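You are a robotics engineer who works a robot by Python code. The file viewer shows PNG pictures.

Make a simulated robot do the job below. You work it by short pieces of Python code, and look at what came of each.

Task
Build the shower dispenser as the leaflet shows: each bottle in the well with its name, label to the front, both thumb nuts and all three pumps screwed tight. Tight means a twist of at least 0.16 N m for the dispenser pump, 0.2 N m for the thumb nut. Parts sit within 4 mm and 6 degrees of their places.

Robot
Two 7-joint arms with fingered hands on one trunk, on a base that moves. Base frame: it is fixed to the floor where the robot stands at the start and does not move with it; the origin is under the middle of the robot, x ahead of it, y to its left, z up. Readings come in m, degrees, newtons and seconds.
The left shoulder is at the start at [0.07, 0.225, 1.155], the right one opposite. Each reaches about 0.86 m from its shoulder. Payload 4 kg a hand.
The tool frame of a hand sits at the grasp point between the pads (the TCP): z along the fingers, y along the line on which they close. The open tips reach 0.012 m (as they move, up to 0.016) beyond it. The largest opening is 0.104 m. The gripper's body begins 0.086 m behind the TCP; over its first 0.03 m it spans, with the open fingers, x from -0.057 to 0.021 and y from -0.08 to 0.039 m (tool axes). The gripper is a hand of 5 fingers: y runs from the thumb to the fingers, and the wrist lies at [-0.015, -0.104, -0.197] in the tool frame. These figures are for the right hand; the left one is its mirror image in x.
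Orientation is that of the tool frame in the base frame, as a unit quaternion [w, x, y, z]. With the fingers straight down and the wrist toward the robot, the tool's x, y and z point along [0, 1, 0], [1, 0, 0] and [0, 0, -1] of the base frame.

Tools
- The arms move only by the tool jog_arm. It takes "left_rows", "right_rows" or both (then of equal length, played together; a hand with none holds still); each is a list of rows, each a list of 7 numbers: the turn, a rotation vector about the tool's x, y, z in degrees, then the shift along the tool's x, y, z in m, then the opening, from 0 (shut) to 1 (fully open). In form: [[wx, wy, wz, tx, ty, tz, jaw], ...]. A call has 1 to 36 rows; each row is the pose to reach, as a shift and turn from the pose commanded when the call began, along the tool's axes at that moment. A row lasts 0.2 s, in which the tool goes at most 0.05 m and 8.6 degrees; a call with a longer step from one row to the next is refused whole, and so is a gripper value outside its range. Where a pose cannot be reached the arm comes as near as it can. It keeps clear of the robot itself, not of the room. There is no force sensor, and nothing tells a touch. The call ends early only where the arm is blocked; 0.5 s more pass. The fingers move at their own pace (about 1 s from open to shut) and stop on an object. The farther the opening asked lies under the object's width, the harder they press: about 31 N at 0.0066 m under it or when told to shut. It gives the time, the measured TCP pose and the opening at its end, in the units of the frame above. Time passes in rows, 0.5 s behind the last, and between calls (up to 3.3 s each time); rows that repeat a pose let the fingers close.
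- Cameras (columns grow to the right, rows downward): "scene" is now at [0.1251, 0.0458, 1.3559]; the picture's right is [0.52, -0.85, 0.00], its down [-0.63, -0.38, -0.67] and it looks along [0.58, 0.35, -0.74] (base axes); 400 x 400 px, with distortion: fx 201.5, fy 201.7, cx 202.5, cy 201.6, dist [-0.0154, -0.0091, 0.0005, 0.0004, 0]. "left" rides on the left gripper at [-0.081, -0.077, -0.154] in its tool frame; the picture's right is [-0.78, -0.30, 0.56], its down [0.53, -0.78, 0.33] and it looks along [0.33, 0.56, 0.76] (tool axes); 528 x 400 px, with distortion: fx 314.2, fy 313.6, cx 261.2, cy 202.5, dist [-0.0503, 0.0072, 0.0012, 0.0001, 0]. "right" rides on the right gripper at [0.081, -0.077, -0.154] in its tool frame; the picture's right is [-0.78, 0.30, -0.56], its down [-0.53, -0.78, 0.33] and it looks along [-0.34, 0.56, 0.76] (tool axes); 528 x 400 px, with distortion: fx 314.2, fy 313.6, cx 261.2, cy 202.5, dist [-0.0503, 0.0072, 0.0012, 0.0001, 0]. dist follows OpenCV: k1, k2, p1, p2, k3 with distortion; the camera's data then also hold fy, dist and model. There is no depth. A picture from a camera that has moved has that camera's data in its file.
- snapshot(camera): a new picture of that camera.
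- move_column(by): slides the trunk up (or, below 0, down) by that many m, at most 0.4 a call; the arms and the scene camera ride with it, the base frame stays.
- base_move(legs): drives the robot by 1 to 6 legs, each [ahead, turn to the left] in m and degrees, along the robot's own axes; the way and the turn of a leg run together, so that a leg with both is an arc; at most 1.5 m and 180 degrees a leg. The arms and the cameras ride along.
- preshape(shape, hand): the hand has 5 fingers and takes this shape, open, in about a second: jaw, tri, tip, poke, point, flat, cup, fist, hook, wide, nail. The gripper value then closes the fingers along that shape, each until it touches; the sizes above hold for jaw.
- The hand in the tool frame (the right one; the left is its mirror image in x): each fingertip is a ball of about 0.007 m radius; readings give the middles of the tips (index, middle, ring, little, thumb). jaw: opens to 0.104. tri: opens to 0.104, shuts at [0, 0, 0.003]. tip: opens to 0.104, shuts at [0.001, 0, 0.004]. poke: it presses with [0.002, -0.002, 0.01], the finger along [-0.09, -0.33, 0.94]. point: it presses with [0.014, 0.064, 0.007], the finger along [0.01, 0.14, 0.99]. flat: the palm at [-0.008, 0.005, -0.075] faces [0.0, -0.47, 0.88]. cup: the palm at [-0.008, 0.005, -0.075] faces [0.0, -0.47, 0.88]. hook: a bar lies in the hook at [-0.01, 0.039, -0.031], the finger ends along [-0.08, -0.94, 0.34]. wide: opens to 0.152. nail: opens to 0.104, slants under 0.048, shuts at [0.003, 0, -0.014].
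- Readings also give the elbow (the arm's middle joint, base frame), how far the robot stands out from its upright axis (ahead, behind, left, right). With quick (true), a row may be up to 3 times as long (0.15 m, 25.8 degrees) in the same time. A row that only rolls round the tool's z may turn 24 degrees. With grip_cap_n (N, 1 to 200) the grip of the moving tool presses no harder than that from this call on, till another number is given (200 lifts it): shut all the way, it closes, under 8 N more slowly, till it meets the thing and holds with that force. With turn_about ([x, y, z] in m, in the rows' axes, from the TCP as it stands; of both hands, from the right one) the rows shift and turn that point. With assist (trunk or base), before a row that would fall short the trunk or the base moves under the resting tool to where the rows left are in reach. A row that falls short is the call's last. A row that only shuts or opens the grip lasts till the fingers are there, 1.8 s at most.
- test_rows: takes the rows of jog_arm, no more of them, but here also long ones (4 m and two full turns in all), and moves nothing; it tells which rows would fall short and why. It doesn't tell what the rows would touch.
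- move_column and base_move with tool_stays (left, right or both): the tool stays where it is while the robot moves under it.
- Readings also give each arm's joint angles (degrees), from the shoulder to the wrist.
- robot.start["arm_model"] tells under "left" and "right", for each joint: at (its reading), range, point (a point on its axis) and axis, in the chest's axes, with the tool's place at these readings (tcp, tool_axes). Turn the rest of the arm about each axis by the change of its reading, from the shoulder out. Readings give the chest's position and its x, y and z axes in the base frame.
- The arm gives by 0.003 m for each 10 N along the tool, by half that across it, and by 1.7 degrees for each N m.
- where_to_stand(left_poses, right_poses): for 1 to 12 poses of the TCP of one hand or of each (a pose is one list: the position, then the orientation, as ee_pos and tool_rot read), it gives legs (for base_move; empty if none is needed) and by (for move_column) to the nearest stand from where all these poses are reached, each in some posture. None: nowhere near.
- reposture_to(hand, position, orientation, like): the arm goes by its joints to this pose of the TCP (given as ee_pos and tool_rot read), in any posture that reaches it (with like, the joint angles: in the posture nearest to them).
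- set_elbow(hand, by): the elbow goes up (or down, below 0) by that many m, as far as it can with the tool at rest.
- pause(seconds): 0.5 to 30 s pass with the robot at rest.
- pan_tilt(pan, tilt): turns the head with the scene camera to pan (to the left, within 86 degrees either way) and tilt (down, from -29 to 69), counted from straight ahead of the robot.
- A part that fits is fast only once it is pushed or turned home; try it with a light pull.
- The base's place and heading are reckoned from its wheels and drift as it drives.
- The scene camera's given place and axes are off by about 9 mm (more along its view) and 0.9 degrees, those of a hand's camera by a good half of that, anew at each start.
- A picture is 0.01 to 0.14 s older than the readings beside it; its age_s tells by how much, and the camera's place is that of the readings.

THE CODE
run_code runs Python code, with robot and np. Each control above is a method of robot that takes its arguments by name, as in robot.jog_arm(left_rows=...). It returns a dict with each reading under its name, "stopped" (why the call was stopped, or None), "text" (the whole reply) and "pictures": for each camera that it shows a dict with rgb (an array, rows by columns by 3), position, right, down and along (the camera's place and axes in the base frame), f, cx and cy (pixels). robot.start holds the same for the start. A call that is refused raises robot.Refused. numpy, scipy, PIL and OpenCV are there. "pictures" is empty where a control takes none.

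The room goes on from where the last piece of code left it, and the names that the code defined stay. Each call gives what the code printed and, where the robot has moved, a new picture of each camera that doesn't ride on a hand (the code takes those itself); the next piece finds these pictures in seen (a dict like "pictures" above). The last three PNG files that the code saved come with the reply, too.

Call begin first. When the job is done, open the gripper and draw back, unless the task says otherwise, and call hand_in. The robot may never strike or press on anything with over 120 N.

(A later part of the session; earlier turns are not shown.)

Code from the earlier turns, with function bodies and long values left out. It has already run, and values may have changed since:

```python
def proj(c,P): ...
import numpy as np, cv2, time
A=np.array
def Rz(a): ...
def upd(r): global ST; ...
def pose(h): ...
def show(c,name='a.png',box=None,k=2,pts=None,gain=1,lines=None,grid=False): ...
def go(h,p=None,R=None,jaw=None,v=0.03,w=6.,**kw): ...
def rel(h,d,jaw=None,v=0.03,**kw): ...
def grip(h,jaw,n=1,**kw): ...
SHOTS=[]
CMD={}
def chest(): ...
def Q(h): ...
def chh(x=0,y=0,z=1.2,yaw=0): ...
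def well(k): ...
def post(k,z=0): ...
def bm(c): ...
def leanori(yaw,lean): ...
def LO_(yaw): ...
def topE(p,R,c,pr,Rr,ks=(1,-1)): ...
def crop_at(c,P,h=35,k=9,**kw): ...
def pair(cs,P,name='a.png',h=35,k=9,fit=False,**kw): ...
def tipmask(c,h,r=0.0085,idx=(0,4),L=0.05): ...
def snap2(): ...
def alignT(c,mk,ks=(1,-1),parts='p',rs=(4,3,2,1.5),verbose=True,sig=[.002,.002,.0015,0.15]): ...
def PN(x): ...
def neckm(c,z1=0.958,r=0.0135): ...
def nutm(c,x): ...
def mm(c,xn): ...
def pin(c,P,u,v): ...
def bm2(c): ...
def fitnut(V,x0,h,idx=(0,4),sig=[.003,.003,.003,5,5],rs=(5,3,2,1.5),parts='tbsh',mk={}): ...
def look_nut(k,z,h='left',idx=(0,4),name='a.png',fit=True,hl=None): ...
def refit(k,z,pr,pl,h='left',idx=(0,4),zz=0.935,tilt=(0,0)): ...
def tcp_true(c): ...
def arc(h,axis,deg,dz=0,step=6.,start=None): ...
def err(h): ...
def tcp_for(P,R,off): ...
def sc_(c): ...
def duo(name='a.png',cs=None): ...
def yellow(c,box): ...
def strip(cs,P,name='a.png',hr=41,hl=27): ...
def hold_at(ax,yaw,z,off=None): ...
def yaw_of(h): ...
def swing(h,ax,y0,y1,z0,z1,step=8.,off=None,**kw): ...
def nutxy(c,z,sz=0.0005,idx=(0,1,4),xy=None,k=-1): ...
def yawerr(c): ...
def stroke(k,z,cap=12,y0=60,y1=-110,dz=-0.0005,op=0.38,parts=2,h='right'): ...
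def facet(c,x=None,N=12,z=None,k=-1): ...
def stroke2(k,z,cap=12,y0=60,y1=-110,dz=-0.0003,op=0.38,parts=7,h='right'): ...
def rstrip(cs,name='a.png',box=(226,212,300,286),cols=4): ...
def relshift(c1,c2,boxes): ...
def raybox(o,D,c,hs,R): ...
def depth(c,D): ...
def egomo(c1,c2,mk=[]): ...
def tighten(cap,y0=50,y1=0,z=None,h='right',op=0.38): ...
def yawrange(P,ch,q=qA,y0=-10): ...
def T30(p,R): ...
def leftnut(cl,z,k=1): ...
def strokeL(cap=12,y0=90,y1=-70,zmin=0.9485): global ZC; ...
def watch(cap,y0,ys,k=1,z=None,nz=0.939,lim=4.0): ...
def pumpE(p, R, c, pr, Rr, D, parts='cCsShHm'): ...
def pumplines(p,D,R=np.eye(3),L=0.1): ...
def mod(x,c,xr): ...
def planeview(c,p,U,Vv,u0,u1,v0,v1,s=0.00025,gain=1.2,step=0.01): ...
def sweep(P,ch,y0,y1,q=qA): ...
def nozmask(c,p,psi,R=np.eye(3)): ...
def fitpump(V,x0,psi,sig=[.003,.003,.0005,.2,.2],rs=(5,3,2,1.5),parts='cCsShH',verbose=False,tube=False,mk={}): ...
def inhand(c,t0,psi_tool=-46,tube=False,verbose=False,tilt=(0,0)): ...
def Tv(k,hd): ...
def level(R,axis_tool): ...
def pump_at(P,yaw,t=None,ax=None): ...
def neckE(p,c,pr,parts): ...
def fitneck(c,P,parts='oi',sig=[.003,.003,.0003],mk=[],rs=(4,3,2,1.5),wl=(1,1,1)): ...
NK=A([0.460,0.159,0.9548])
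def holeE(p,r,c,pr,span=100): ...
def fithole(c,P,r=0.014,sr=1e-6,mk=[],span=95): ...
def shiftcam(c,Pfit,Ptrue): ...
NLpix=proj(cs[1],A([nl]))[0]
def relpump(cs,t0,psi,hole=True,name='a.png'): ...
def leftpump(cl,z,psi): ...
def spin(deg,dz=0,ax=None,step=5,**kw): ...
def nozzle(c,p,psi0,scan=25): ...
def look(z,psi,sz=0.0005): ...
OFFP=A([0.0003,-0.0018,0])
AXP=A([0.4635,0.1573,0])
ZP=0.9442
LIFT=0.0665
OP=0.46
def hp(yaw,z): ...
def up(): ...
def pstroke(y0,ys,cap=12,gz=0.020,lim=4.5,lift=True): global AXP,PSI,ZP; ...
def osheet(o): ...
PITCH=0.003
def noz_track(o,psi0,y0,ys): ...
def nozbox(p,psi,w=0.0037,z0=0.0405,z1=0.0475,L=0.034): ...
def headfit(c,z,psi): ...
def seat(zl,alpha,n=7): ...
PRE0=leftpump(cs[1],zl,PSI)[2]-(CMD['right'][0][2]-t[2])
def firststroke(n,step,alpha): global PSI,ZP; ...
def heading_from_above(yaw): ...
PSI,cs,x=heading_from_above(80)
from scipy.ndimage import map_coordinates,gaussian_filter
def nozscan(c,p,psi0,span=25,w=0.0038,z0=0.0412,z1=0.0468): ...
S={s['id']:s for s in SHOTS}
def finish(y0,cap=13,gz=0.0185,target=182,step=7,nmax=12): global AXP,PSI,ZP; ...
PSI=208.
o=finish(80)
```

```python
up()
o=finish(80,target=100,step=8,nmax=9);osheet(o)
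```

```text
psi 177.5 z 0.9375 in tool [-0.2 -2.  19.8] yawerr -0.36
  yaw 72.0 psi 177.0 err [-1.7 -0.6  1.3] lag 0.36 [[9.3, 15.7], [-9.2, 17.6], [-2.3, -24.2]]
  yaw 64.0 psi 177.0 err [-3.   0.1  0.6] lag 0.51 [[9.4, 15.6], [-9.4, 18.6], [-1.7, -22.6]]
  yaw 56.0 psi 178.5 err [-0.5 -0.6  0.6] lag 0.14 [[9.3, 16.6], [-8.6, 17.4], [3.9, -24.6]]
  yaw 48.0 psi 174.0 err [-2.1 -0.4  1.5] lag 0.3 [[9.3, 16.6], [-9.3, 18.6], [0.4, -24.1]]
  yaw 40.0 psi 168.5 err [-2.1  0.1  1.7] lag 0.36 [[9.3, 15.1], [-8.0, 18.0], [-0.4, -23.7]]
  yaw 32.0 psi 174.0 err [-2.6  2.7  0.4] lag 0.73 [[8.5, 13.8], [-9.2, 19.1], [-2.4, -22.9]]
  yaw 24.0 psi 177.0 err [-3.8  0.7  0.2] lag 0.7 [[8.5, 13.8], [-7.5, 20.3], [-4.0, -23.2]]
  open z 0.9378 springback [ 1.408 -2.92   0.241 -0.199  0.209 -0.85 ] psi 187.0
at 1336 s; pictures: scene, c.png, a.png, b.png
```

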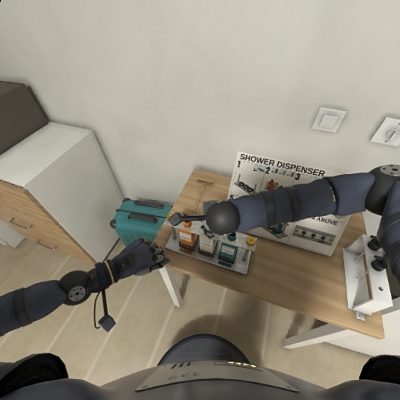

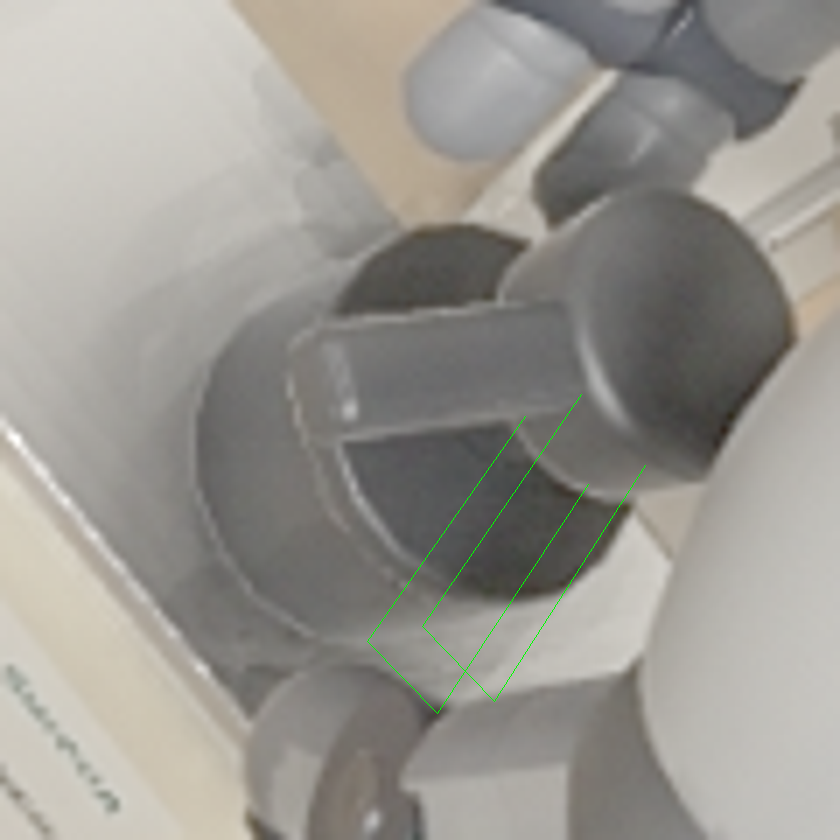

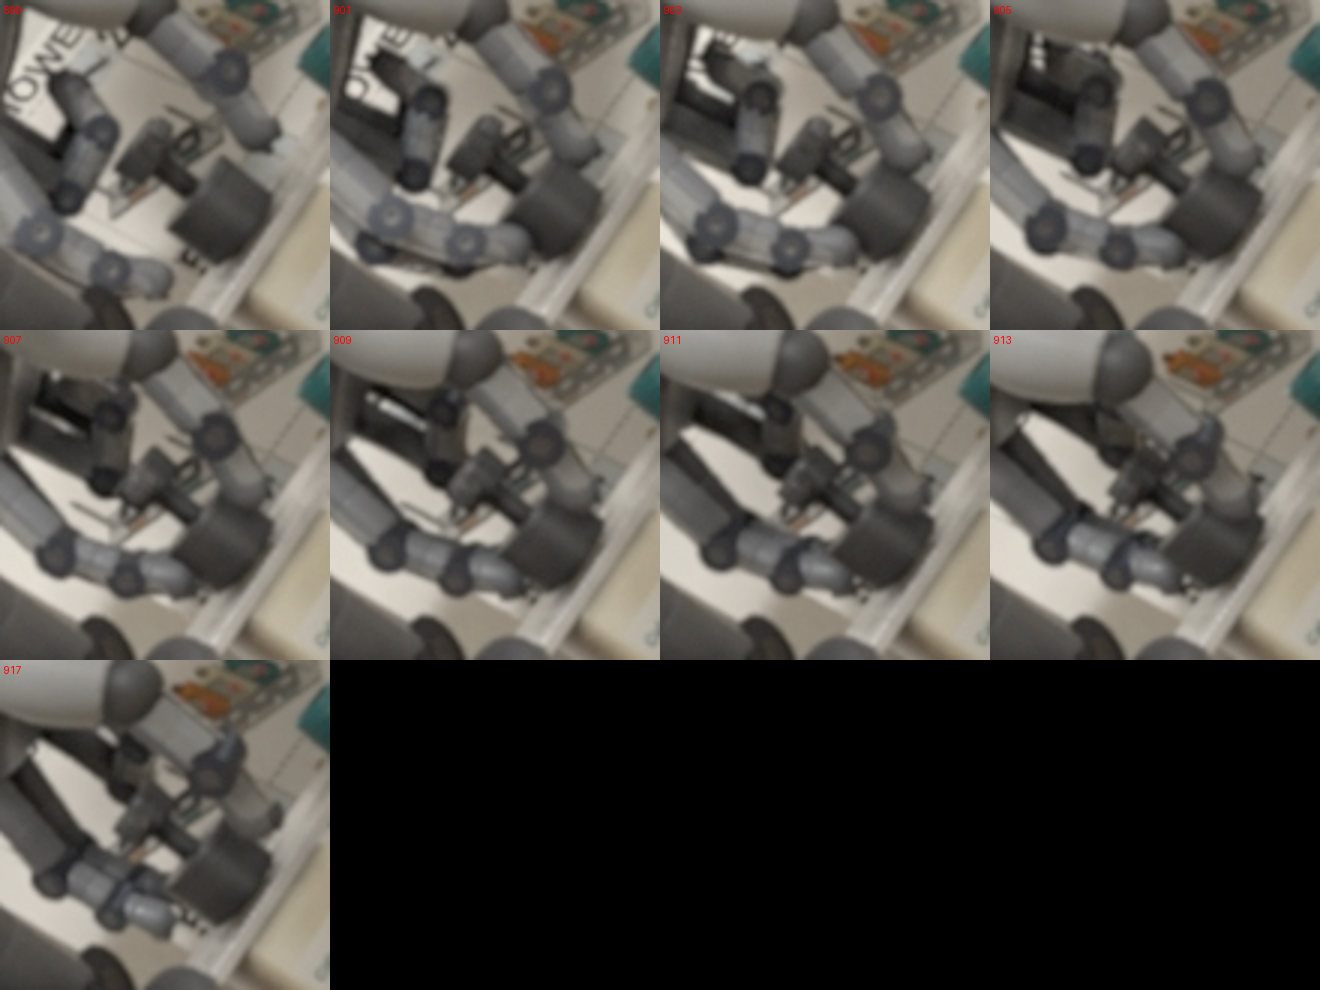

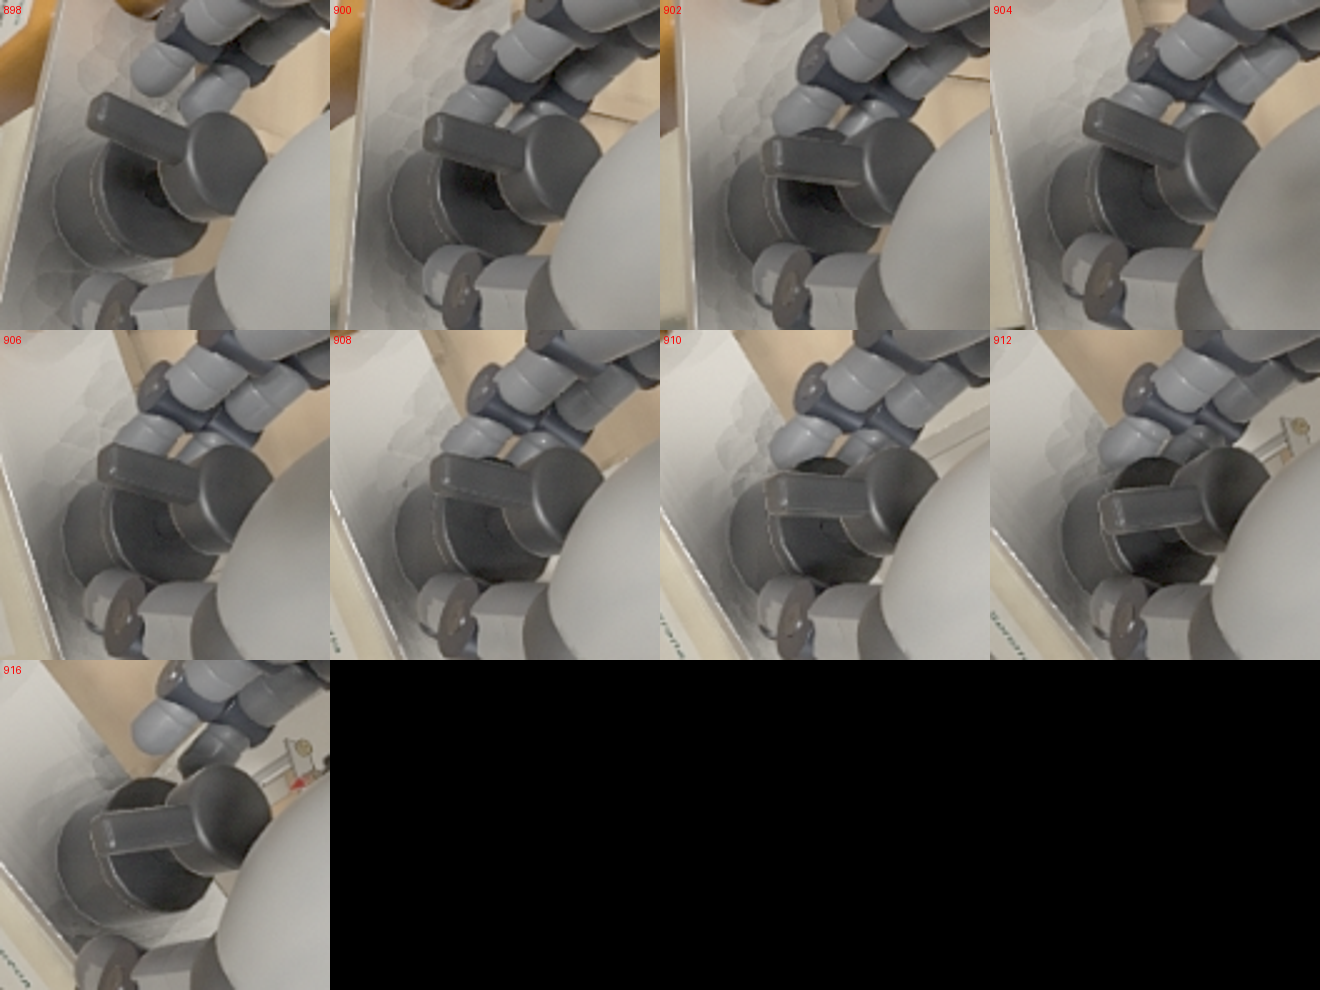

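```python
up()
def nozscan(c,p,psi0,span=25,w=0.0038,z0=0.0412,z1=0.0468,full=False):
    g=gaussian_filter(c['rgb'].astype(float).mean(2),0.6);best=[]
    for psi in np.arange(psi0-span,psi0+span+.1,0.5):
        d=Rz(psi)@A([1,0,0.]);n=A([-d[1],d[0],0]);sc=1;a=np.linspace(0.014,0.031,14)[:,None]
        cands=[proj(c,p+d*a+n*b+A([0,0,z])) for b in (-w,w) for z in (z0,z1)]
        tt=cands[0][-1]-cands[0][0];tt/=np.linalg.norm(tt);nn=A([-tt[1],tt[0]]);o=[(k@nn).mean() for k in cands]
        for uv in (cands[int(np.argmin(o))],cands[int(np.argmax(o))]):
            F=lambda s:map_coordinates(g,[(uv+s)[:,1],(uv+s)[:,0]],order=1)
            gn=np.abs(F(nn)-F(-nn));gt=np.abs(F(tt)-F(-tt))
            sc*=np.sqrt(np.clip(gn-1.5*gt,0,12)).mean()+0.05
        best.append((sc,psi))
    b=A(best);s=gaussian_filter(b[:,0],4);return float(b[s.argmax(),1])
S={s['id']:s for s in SHOTS}
for i,psi,z in ((706,30,0.9378),(720,200,0.9388),(680,187,0.939),(642,142,0.9421),(618,-38,0.9437),(604,30,0.9442),(698,30,0.9378),(702,30,0.9378),(708,30,0.9378)):
    print(i,nozscan(S[i],headfit(S[i],z,psi),psi),end='; ')
print([nozscan(cs[0],headfit(cs[0],0.9378,160),165,30) for cs in o])
PSI=148.
for yw in (24,55):
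    swing('right',AXP,yaw_of('right'),yw,ZP+LIFT,ZP+LIFT,off=OFFP)
    cs,xl,x,d=look(ZP,PSI);print(nozscan(cs[0],x[:3],PSI),nozzle(cs[0],x[:3],PSI),xl[:3])
show(cs[0],'a.png',box=(160,190,280,310),k=7,gain=2.5,lines=nozbox(x[:3],nozscan(cs[0],x[:3],PSI)))
show(cs[1],'b.png')
cp,cR=chest()
for k,hd in ((-1,10),(-1,15),(-1,20),(1,28),(1,33)):
    print(k,hd,yawrange(np.r_[well(k)[:2],0.965],chh(cp[0],cp[1],cp[2],hd)))
```

```text
706 29.0; 720 202.0; 680 188.0; 642 146.5; 618 -39.5; 604 30.0; 698 30.0; 702 28.5; 708 33.0; [177.0, 178.0, 178.0, 155.5, 153.5, 148.5, 149.5, 149.5, 150.0]
149.5 150.04860927954462 [0.4598 0.1583 0.9378]
147.5 147.31956902794877 [0.46   0.1586 0.9378]
-1 10 [np.float64(80.0), np.float64(-200.0)]
-1 15 [np.float64(85.0), np.float64(-195.0)]
-1 20 [np.float64(85.0), np.float64(-190.0)]
1 28 [np.float64(93.0), np.float64(-182.0)]
1 33 [np.float64(93.0), np.float64(-177.0)]
at 1339 s; pictures: scene, a.png, b.png
```

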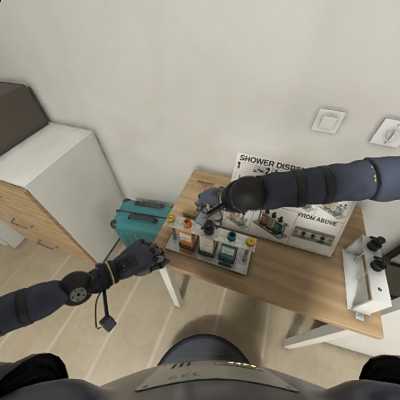

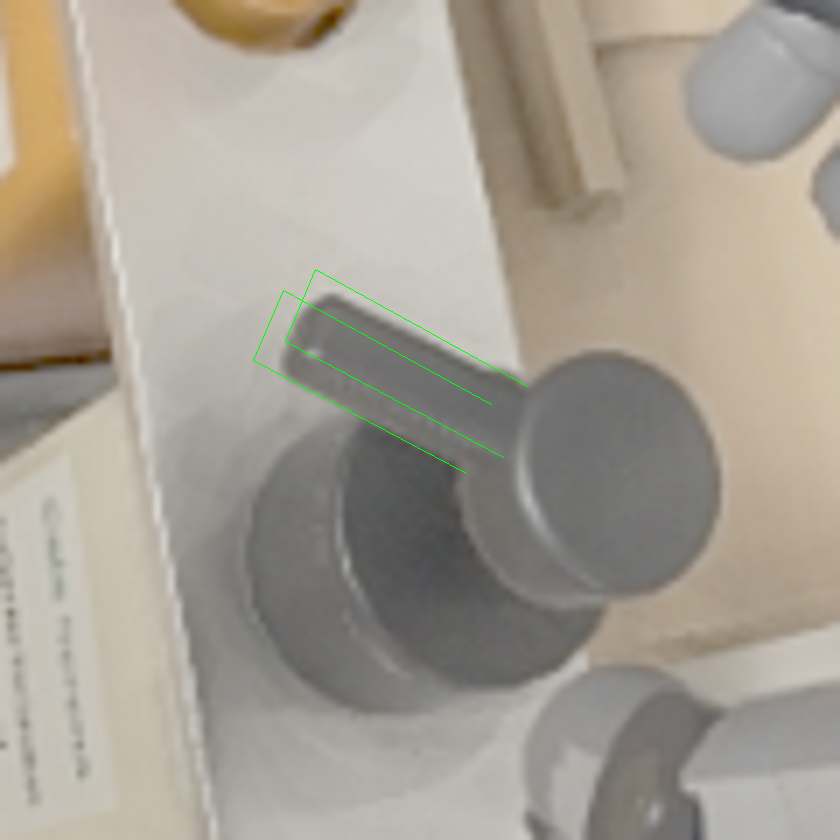

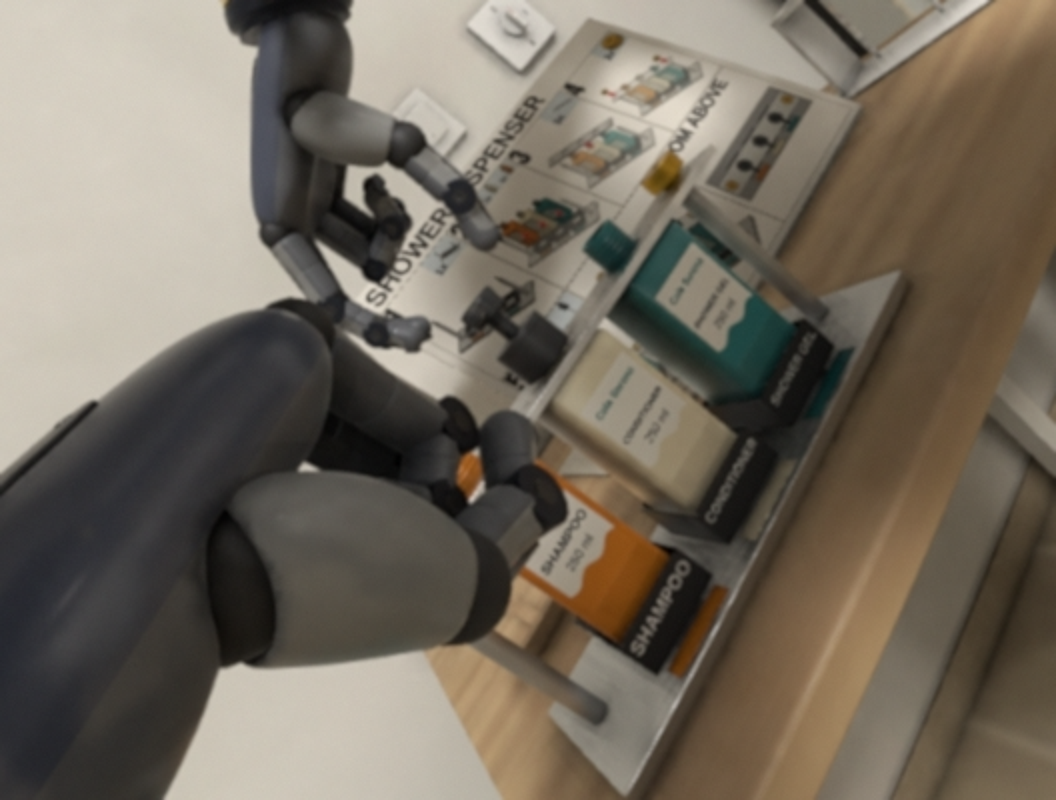

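```python
PSI=149.5
o=pstroke(-110,[-90,-70,0,80],gz=0.0205,cap=14);PSI-=360
swing('right',AXP,yaw_of('right'),-110,ZP+LIFT,ZP+LIFT,off=OFFP)
cs,xl,x,d=look(ZP,PSI);PSI=nozscan(cs[0],x[:3],PSI-5);print('psi',PSI)
o=pstroke(-110,[-15,80],gz=0.019);osheet(o)
cs,xl,x,d=look(ZP,PSI);PSI=nozscan(cs[0],x[:3],PSI);print('psi',PSI)
```

```text
alpha 190 z 0.9370 in tool [ 0.1 -2.  20.3] axis [0.4654 0.1592] yawerr -0.11
   -90 z 0.9378 err [-3.3 -1.5  0. ] [-0.34  0.51 -0.59] [[8.0, 19.7], [-8.7, 15.4], [3.6, -22.7]]
   -70 z 0.9375 err [-1.8 -1.3 -0.7] [-0.06  0.15 -0.2 ] [[8.9, 18.8], [-7.7, 17.3], [-2.0, -22.3]]
   0 z 0.9376 err [-3.3 -2.1 -0.9] [-0.23 -0.04 -0.32] [[8.9, 18.8], [-9.4, 16.6], [0.0, -22.3]]
   80 z 0.9391 err [-0.5  0.4 -1.5] [ 0.09 -0.07 -0.36] [[8.9, 18.8], [-7.6, 17.0], [0.0, -22.3]]
  open z 0.9388 springback [-1.793 -0.386  1.488 -0.135  0.154 -0.049] yawerr -0.52 nozzle 339.5 expected 339.5
psi -32.5
alpha 12 z 0.9385 in tool [ 0.1 -2.4 19. ] axis [0.4656 0.1596] yawerr -0.36
   -15 z 0.9363 err [-2.  -1.9  1.5] [-0.11 -0.12 -0.25] [[9.0, 18.2], [-9.0, 18.1], [-0.1, -21.9]]
   80 z 0.9353 err [-1.8 -1.5 -0.2] [-0.07 -0.09 -0.16] [[9.0, 18.2], [-9.0, 18.1], [1.3, -21.6]]
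  open z 0.9355 springback [-0.2    0.319  0.216 -0.012  0.006  0.024] yawerr -0.1 nozzle 151.5 expected 157.5
psi 154.0
at 1381 s; pictures: scene, a.png, b.png
```

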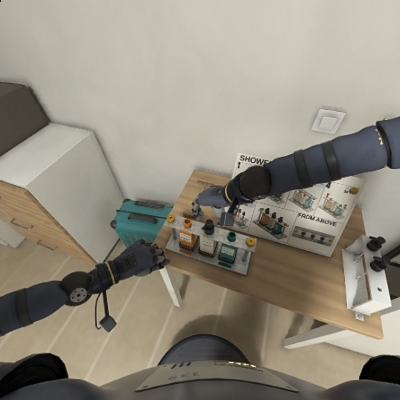

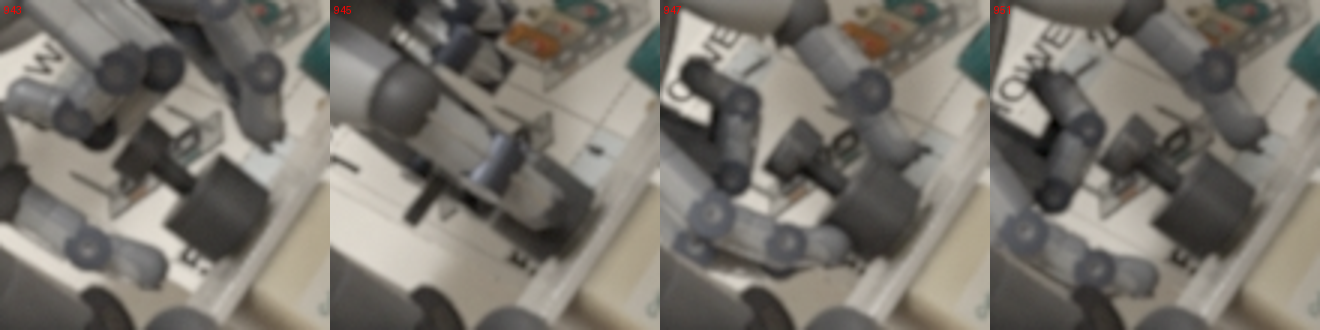

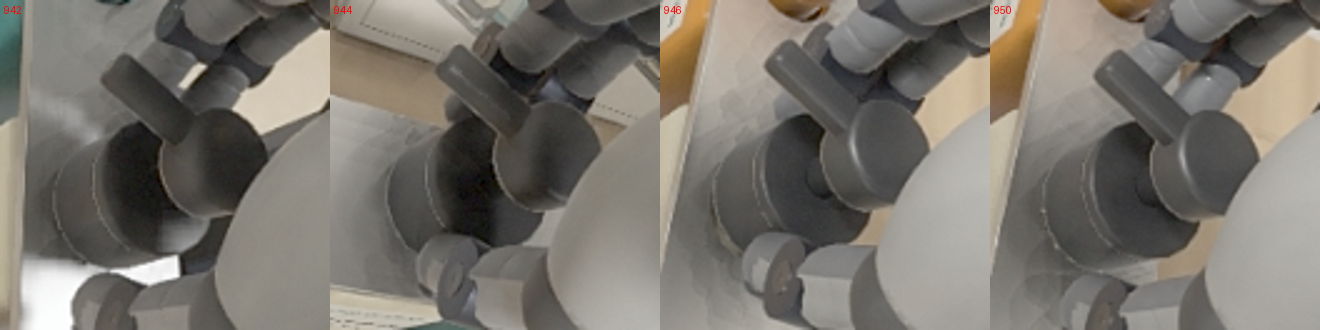

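```python
ZP=0.9408
def leftpump(cl,z,psi,rs=(2.5,2,1.5),sz=0.0015):
    pin(cl,NK,*NLpix)
    return fitpump([cl],np.r_[NK[:2]+[0,-0.0007],z,0,0],psi,sig=[.0005,.0005,sz,.5,.5],rs=rs)
def pstroke(y0,ys,cap=12,gz=0.020,lim=4.5,lift=True):
    global PSI,ZP,AXP
    al=(y0+90-PSI+90)%360-90
    assert (-60<=al<=45) or (160<=al<=245),al
    swing('right',AXP,yaw_of('right'),y0,CMD['right'][0][2],ZP+LIFT,off=OFFP)
    go('right',*hp(y0,ZP+0.034),v=0.01)
    cs,xl,x,d=look(ZP,PSI);AXP[:2]=0.5*AXP[:2]+0.5*d[:2];dz=d[2]-x[2];z=0.5*(ZP+xl[2])
    go('right',*hp(y0,z+dz+gz),v=0.005);e0=err('right')[0]
    cs,xl,x,d=look(ZP,PSI);t=pose('right')[1].T@(x[:3]-tcp_true(cs[0]));out=[cs]
    if al<90: PSI=nozscan(cs[0],x[:3],PSI,15)
    print(f'alpha {al:.0f} psi {PSI:.1f} z {xl[2]:.4f} (exp {ZP:.4f}) in tool {(t*1000).round(1)} axis {AXP[:2]} yawerr {err("right")[1][2]:.2f}')
    w=grip('right',0.0,grip_cap_n=cap);prev=y0
    for y in ys:
        spin(y-prev,PITCH*(y-prev)/360,tol=0.012);PSI+=y-prev;ZP+=PITCH*(y-prev)/360;prev=y
        cs=snap2();zl=leftpump(cs[1],ZP,PSI)[2];T=A(ST['right_fingertips']);out.append(cs)
        print('  ',y,f'z {zl:.4f}','err',err('right')[0].round(1),err('right')[1].round(2),(T[[0,1,4],:2]*1000).round(1).tolist())
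        if np.linalg.norm((err('right')[0]-e0)[:2])>lim: break
    robot.pause(seconds=0.5);ca=snap2();grip('right',OP);cs,xl,x,d=look(ZP,PSI);out.append(cs)
    if al<90: PSI=nozscan(cs[0],x[:3],PSI,25)
    print(f'  open z {xl[2]:.4f} (exp {ZP:.4f}) springback',egomo(ca[0],cs[0])[0],'psi',PSI)
    ZP=0.7*ZP+0.3*xl[2];PSI%=360
    if lift: up()
    return out
go('right',*hp(80,ZP+LIFT),v=0.01)
o=pstroke(-112,[-15,82],gz=0.0205)
o=pstroke(-112,[-15,82],gz=0.019);osheet(o)
```

```text
alpha 184 psi 154.0 z 0.9406 (exp 0.9408) in tool [ 0.5 -1.8 20.4] axis [0.4658 0.1595] yawerr -0.00
   -15 z 0.9419 err [-2.3 -1.2  0.3] [-0.34 -0.02 -0.5 ] [[8.9, 18.8], [-8.9, 19.1], [-1.0, -22.0]]
   82 z 0.9427 err [-2.7 -0.5 -0.1] [-0.14 -0.18 -0.26] [[9.3, 19.1], [-9.0, 18.9], [-0.1, -21.7]]
  open z 0.9423 (exp 0.9424) springback [-0.794  0.376  0.671  0.088  0.038  0.086] psi 348.0
alpha -10 psi 344.5 z 0.9424 (exp 0.9424) in tool [ 0.3 -1.8 20.1] axis [0.4657 0.1598] yawerr -0.15
   -15 z 0.9435 err [-3.6  0.5  0.3] [-0.13  0.22 -0.39] [[9.6, 19.2], [-10.0, 19.0], [0.7, -20.6]]
   82 z 0.9440 err [-1.5 -0.7 -0.2] [-0.25  0.05 -0.  ] [[8.5, 17.8], [-9.3, 18.9], [0.3, -22.0]]
  open z 0.9438 (exp 0.9440) springback [ 0.004  0.478  1.124  0.088  0.003 -0.102] psi 538.5
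at 1426 s; pictures: scene, a.png, b.png
```

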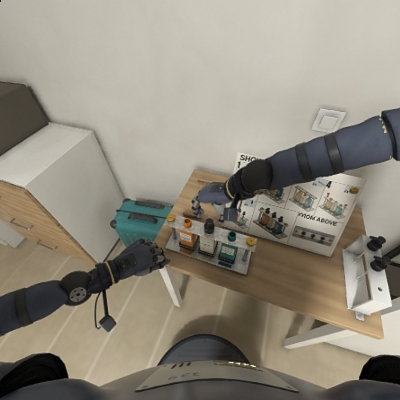

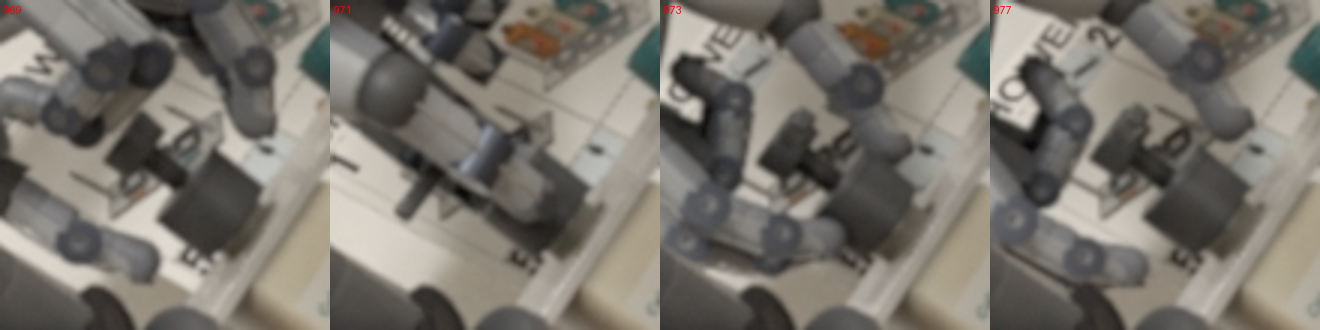

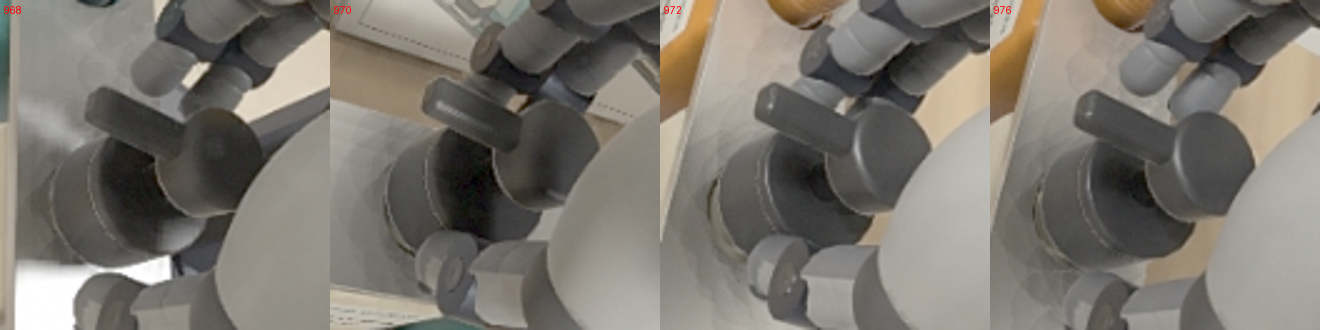

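```python
y0=-111.5
swing('right',AXP,yaw_of('right'),y0,ZP+LIFT,ZP+LIFT,off=OFFP)
go('right',*hp(y0,ZP+0.034),v=0.01)
cs,xl,x,d=look(ZP,PSI);AXP[:2]=0.5*AXP[:2]+0.5*d[:2];dz=d[2]-x[2]
go('right',*hp(y0,ZP+dz+0.0205),v=0.005)
cs,xl,x,d=look(ZP,PSI);t=pose('right')[1].T@(x[:3]-tcp_true(cs[0]));print(t,AXP);o=[cs]
grip('right',0.0,grip_cap_n=12);zl=ZP
for dy,dz in ((110,0.001),(21.5,0.0025),(10,0.0001),(10,0.0001),(10,0.0001),(10,0.0001),(10,0.0001),(10,0.0001)):
    spin(dy,dz);PSI+=dy
    cs=snap2();zl=leftpump(cs[1],zl+0.001,PSI,rs=(4,3,2,1.5),sz=0.003)[2];o.append(cs);xi,ti=inhand(cs[0],t,psi_tool=160)
    print(PSI,round(zl,4),err('right')[0].round(1),err('right')[1].round(2),(ti*1000).round(1),Q('right').round(0))
osheet(o)
```

```text
[ 0.0013 -0.0028  0.0197] [0.4654 0.1596 0.    ]
288.5 0.9459 [-2.1 -0.3  0.9] [-0.09 -0.13 -0.1 ] [-0.  -2.5 19.5] [  94.    9. -117.  108. -126.   86.  -50.]
310.0 0.9453 [-1.9 -0.9 -1.3] [-0.19  0.17 -0.02] [ 0.1 -2.5 19.7] [  97.   14. -121.  114. -134.   72.  -65.]
320.0 0.9457 [-1.9 -1.  -1.4] [-0.41  0.06 -0.27] [ 0.1 -2.3 20. ] [  98.   17. -122.  115. -137.   65.  -72.]
330.0 0.9455 [-2.1 -0.4  0.1] [-0.18  0.3  -0.24] [-0.2 -2.2 20.4] [  99.   20. -124.  115. -139.   57.  -80.]
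340.0 0.9458 [-2.7 -0.6 -1.5] [-0.35 -0.11 -0.18] [ 0.1 -2.1 20. ] [ 101.   22. -126.  115. -140.   48.  -89.]
350.0 0.946 [-2.4 -1.8  0.4] [ 0.02  0.32 -0.39] [-0.2 -2.  20.4] [ 100.   24. -126.  114. -139.   40. -100.]
360.0 0.9459 [-1.8 -1.7  0.2] [ 0.08  0.08 -0.36] [-0.2 -2.2 20.7] [ 101.   25. -127.  112. -134.   31. -114.]
370.0 0.9481 [-1.3 -0.3  1.1] [-0.09  0.07 -0.16] [ 0.  -2.1 20.2] [ 102.   25. -129.  109. -123.   22. -132.]
at 1446 s; pictures: scene, a.png, b.png
```

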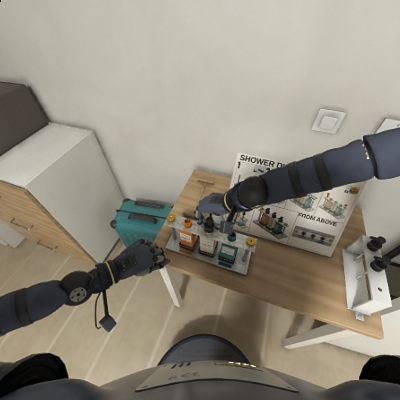

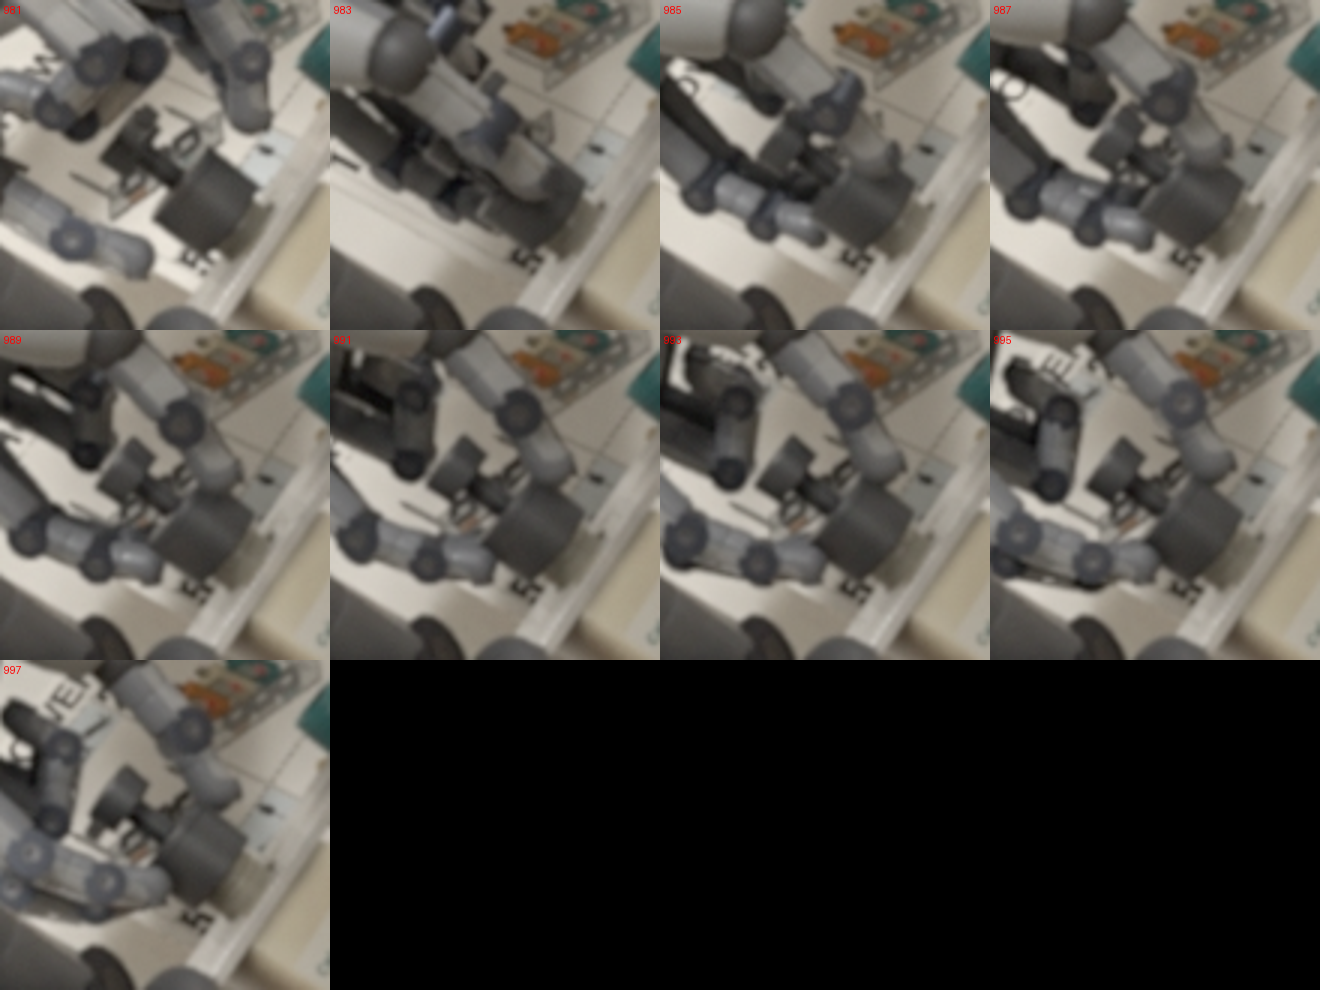

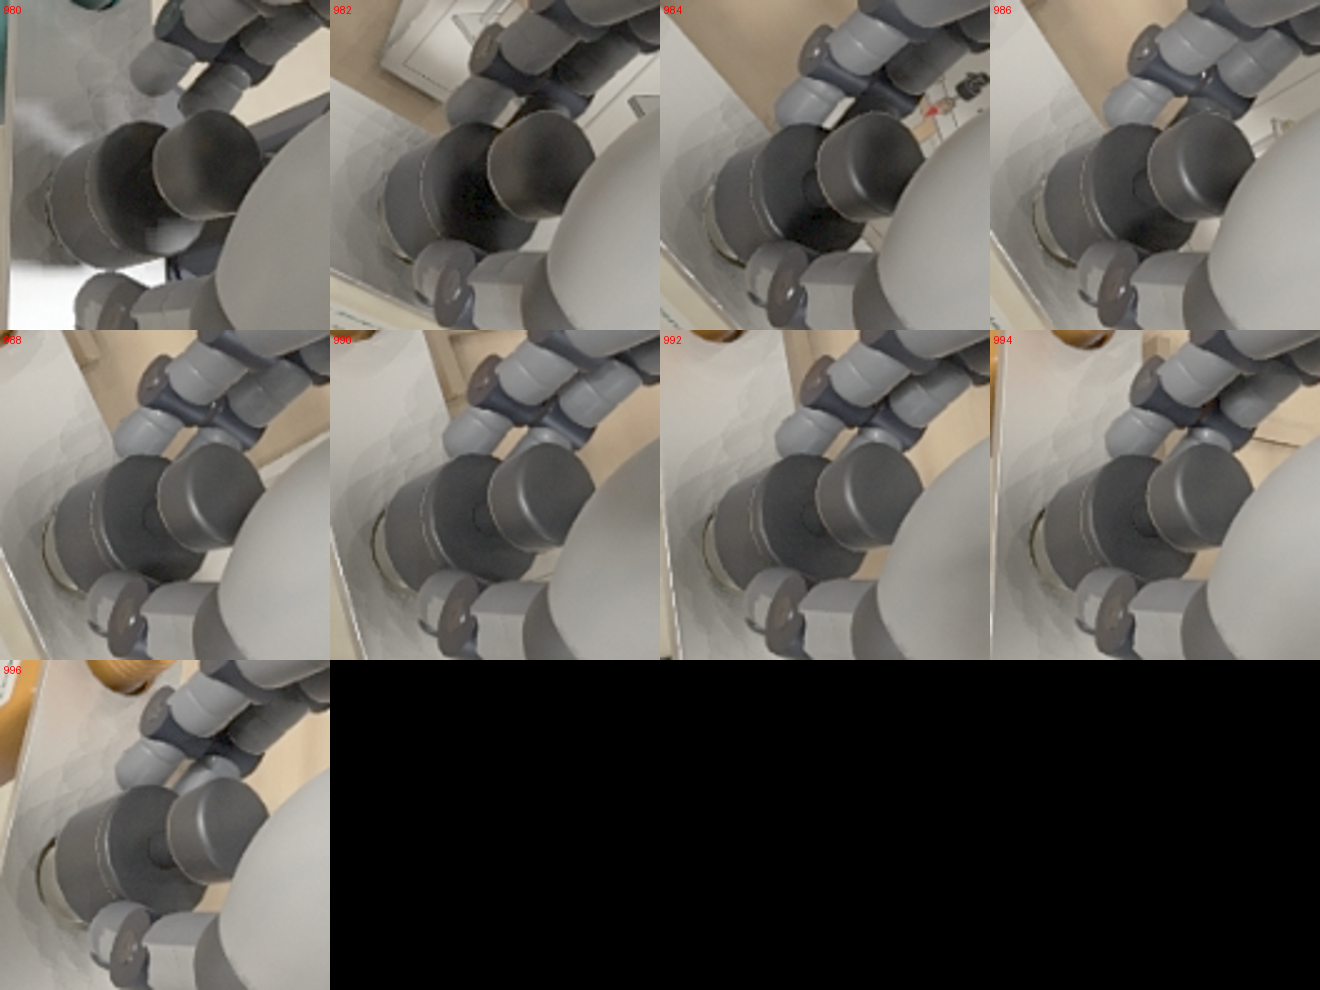

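```python
rel('right',[0,0,-0.003],v=0.002)
grip('right',OP);ZP=0.9456;PSI=10.
cs,xl,x,d=look(ZP,PSI);print(xl,x)
up()
y0=-52
swing('right',AXP,yaw_of('right'),y0,ZP+LIFT,ZP+LIFT,off=OFFP)
go('right',*hp(y0,ZP+0.034),v=0.01)
cs,xl,x,d=look(ZP,PSI);AXP[:2]=0.5*AXP[:2]+0.5*d[:2];dz=d[2]-x[2];PSI=nozscan(cs[0],x[:3],PSI);print(PSI,xl[:3])
go('right',*hp(y0,ZP+dz+0.0185),v=0.005)
cs,xl,x,d=look(ZP,PSI);t=pose('right')[1].T@(x[:3]-tcp_true(cs[0]));print(t,AXP);o=[cs]
grip('right',0.0,grip_cap_n=12)
spin(6,0.002);rel('right',[0,0,0.003],v=0.002);cs=snap2();o.append(cs);print('lifted?',leftpump(cs[1],0.9505,PSI,rs=(4,3,2,1.5),sz=0.003)[2],err('right')[0])
osheet(o)
```

```text
[ 0.4602  0.1583  0.9457 -0.639  -0.0344] [ 0.4629  0.1598  0.9459  0.2205 -0.2167]
7.5 [0.4602 0.1584 0.9459]
[-0.0009 -0.0015  0.0193] [0.466  0.1596 0.    ]
lifted? 0.9514969439225126 [-2.6052 -1.0842  0.6029]
at 1459 s; pictures: scene, a.png, b.png
```

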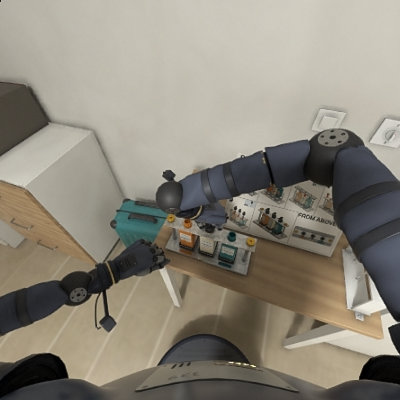

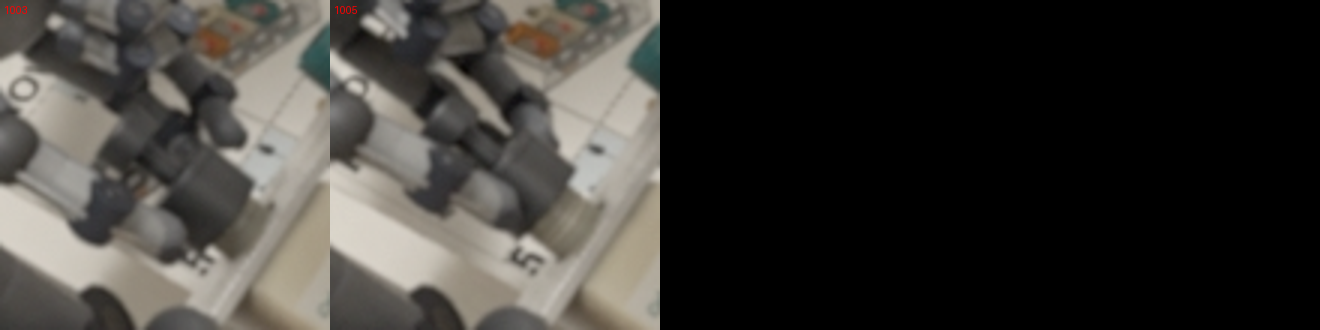

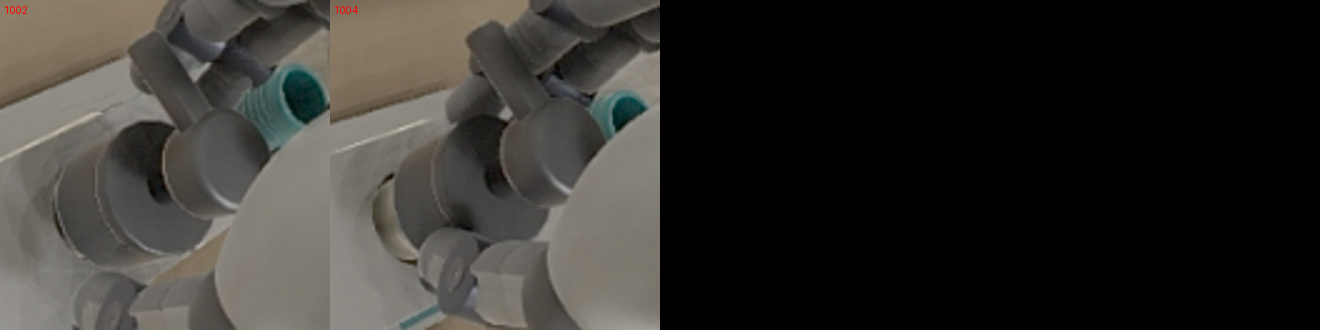

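```python
def psinow(z,psi,span=15):
    c=snap2()[0];p=headfit(c,z,psi);return nozscan(c,p,psi,span),c,p
spin(17);ps,c,p=psinow(0.9515,31);print(ps,yaw_of('right'))
if abs(ps-31.5)>1.5: spin(31.5-ps);ps,c,p=psinow(0.9515,31);print(ps)
show(c,'c.png',box=(200,170,320,290),k=7,gain=2.5,lines=nozbox(p,ps))
PSI=32.;cs=snap2();xi,t=inhand(cs[0],t,psi_tool=30);zl=leftpump(cs[1],0.9515,PSI)[2]
def seat(zl,alpha,n=7):
    o=[]
    for i in range(n):
        st=0.003 if zl>0.9495 else 0.002
        rel('right',[0,0,-st],v=0.002)
        cs=snap2();x=leftpump(cs[1],max(zl-st*0.7,0.9456),PSI,rs=(4,3,2,1.5),sz=0.003);xi,ti=inhand(cs[0],t,psi_tool=alpha);o.append(cs);e=err('right')[0]
        pre=x[2]-(CMD['right'][0][2]-t[2])-PRE0
        print(x[:3],round((x[2]-zl)*1000,1),'pre',round(pre*1000,1),'err',e.round(1),'in hand',(ti*1000).round(1),xi[3:].round(1));zl=x[2]
        if pre>0.0012 and zl<0.9468 or pre>0.0035 or np.linalg.norm(e[:2])>5: break
    return zl,o
PRE0=zl-(CMD['right'][0][2]-t[2]);print(PRE0)
zl,o=seat(zl,30);osheet(o);print(psinow(zl,32)[0])
```

```text
28.0 -28.99999999999999
31.0
0.001462421777319145
[0.4595 0.1566 0.9494] -2.8 pre 0.2 err [-1.8 -2.1  0.6] in hand [-1.4 -1.  17.5] [-0.2  3. ]
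[0.4597 0.157  0.9464] -3.0 pre -0.7 err [-2.4 -1.5  2. ] in hand [-1.3 -1.4 17.6] [-0.4  1.1]
[0.4597 0.1571 0.9462] -0.2 pre 1.1 err [-2.2 -1.8  3.8] in hand [-1.1 -1.9 17.6] [-0.   1.1]
[0.4598 0.1574 0.9463] 0.0 pre 3.1 err [-2.3 -1.1  3.4] in hand [-1.6 -1.3 18.1] [0.  1.5]
31.5
at 1464 s; pictures: scene, c.png, a.png, b.png
```

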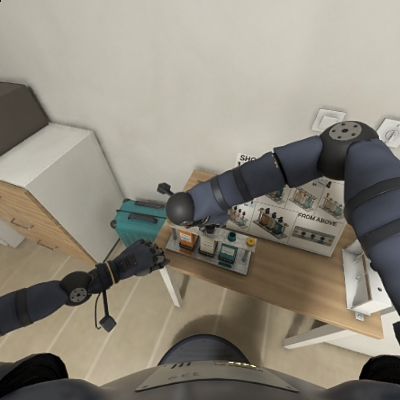

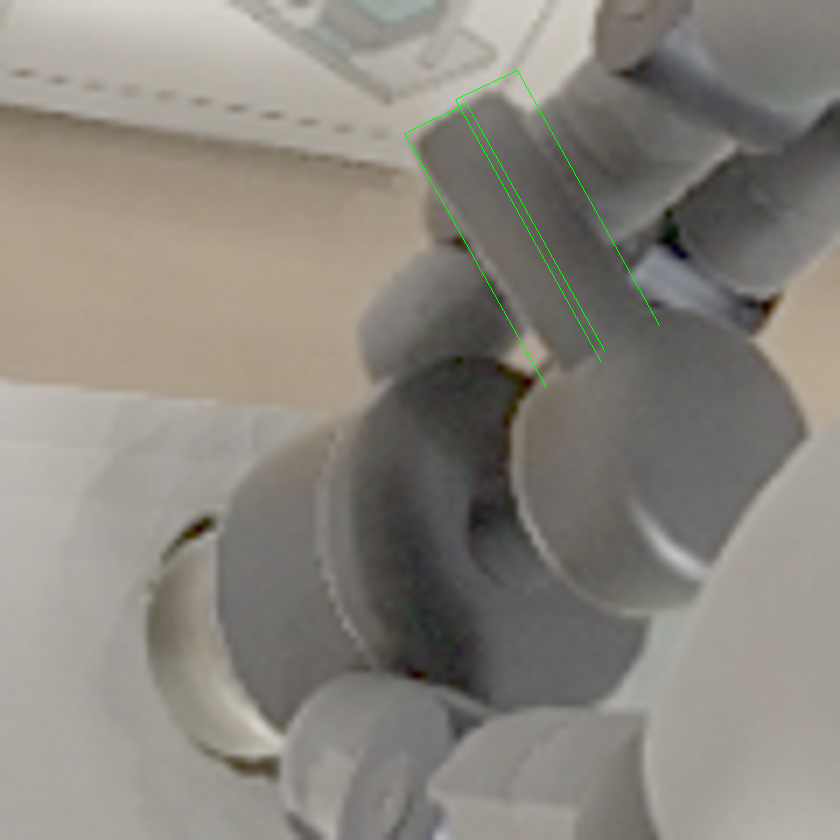

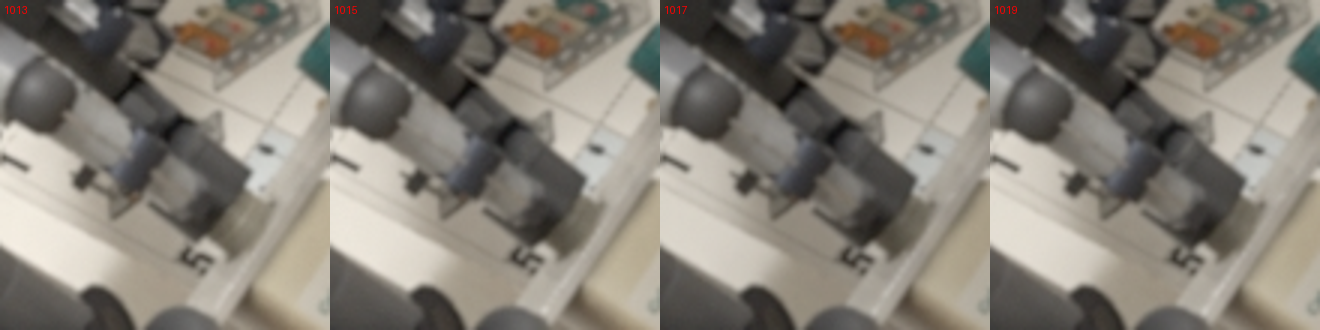

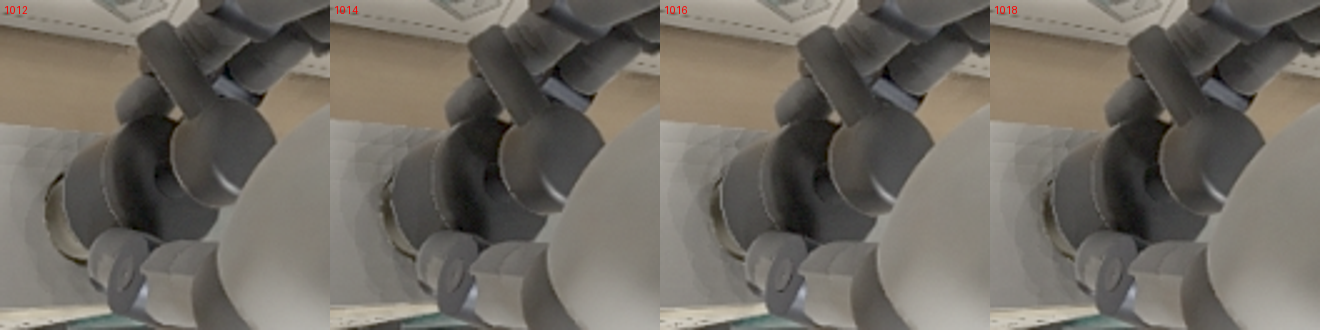

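```python
rel('right',[0,0,0.001],v=0.002);PSI=31.5
o=firststroke(3,28.5,30);up();PSI%=360
o=pstroke(70,[-20,-110],gz=0.0205)
o=pstroke(62,[-20,-110],gz=0.0185);osheet(o)
```

```text
-54 [0.4597 0.1572 0.946 ] err [-1.3 -0.3  1.9] [-0.13 -0.44 -0.03] in hand [-1.5 -1.5 17.7] [0.8 1.4] [  89.   -2. -113.   86. -100.  102.  -17.]
-82 [0.4598 0.1574 0.9452] err [-1.1  0.4  2.4] [-0.37 -0.18 -0.2 ] in hand [-1.  -2.5 17.2] [2.8 0.5] [  80.   -2. -102.   72.  -96.  114.   -0.]
-111 [0.4598 0.1575 0.9449] err [-1.  -1.7  1.8] [-0.24 -0.08  0.13] in hand [-1.1 -2.  17.7] [ 1.8 -1. ] [ 77.  -2. -96.  62. -88. 115.  19.]
pull [0.4597 0.1572 0.9449] [-2.1 -0.2 -2. ]
open 0.9446064664492668 [0.4664 0.1599 0.9444]
alpha 214 psi 306.0 z 0.9445 (exp 0.9446) in tool [ 0.3 -2.3 20.4] axis [0.4651 0.1592] yawerr -0.00
   -20 z 0.9446 err [-2.3 -0.7  0.6] [-0.11 -0.    0.  ] [[9.1, 18.6], [-9.0, 19.2], [0.8, -21.9]]
   -110 z 0.9437 err [-1.2 -1.5 -1.3] [-0.16 -0.   -0.15] [[9.1, 18.6], [-9.0, 19.2], [0.2, -21.8]]
  open z 0.9432 (exp 0.9431) springback [-0.664 -0.023  1.905  0.112 -0.03  -0.023] psi 126.0
alpha 26 psi 128.5 z 0.9430 (exp 0.9431) in tool [-0.5 -1.8 17.7] axis [0.4653 0.1586] yawerr -0.17
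   -20 z 0.9432 err [-1.2  1.2  0.8] [ 0.   -0.11 -0.25] [[8.1, 17.7], [-9.7, 19.1], [1.2, -21.9]]
   -110 z 0.9423 err [-1.3 -0.2  0.9] [-0.08  0.24 -0.51] [[9.5, 16.9], [-8.5, 19.4], [-1.6, -22.3]]
  open z 0.9418 (exp 0.9417) springback [-0.66  -0.008  1.177  0.122 -0.059  0.055] psi -44.5
at 1514 s; pictures: scene, a.png, b.png
```

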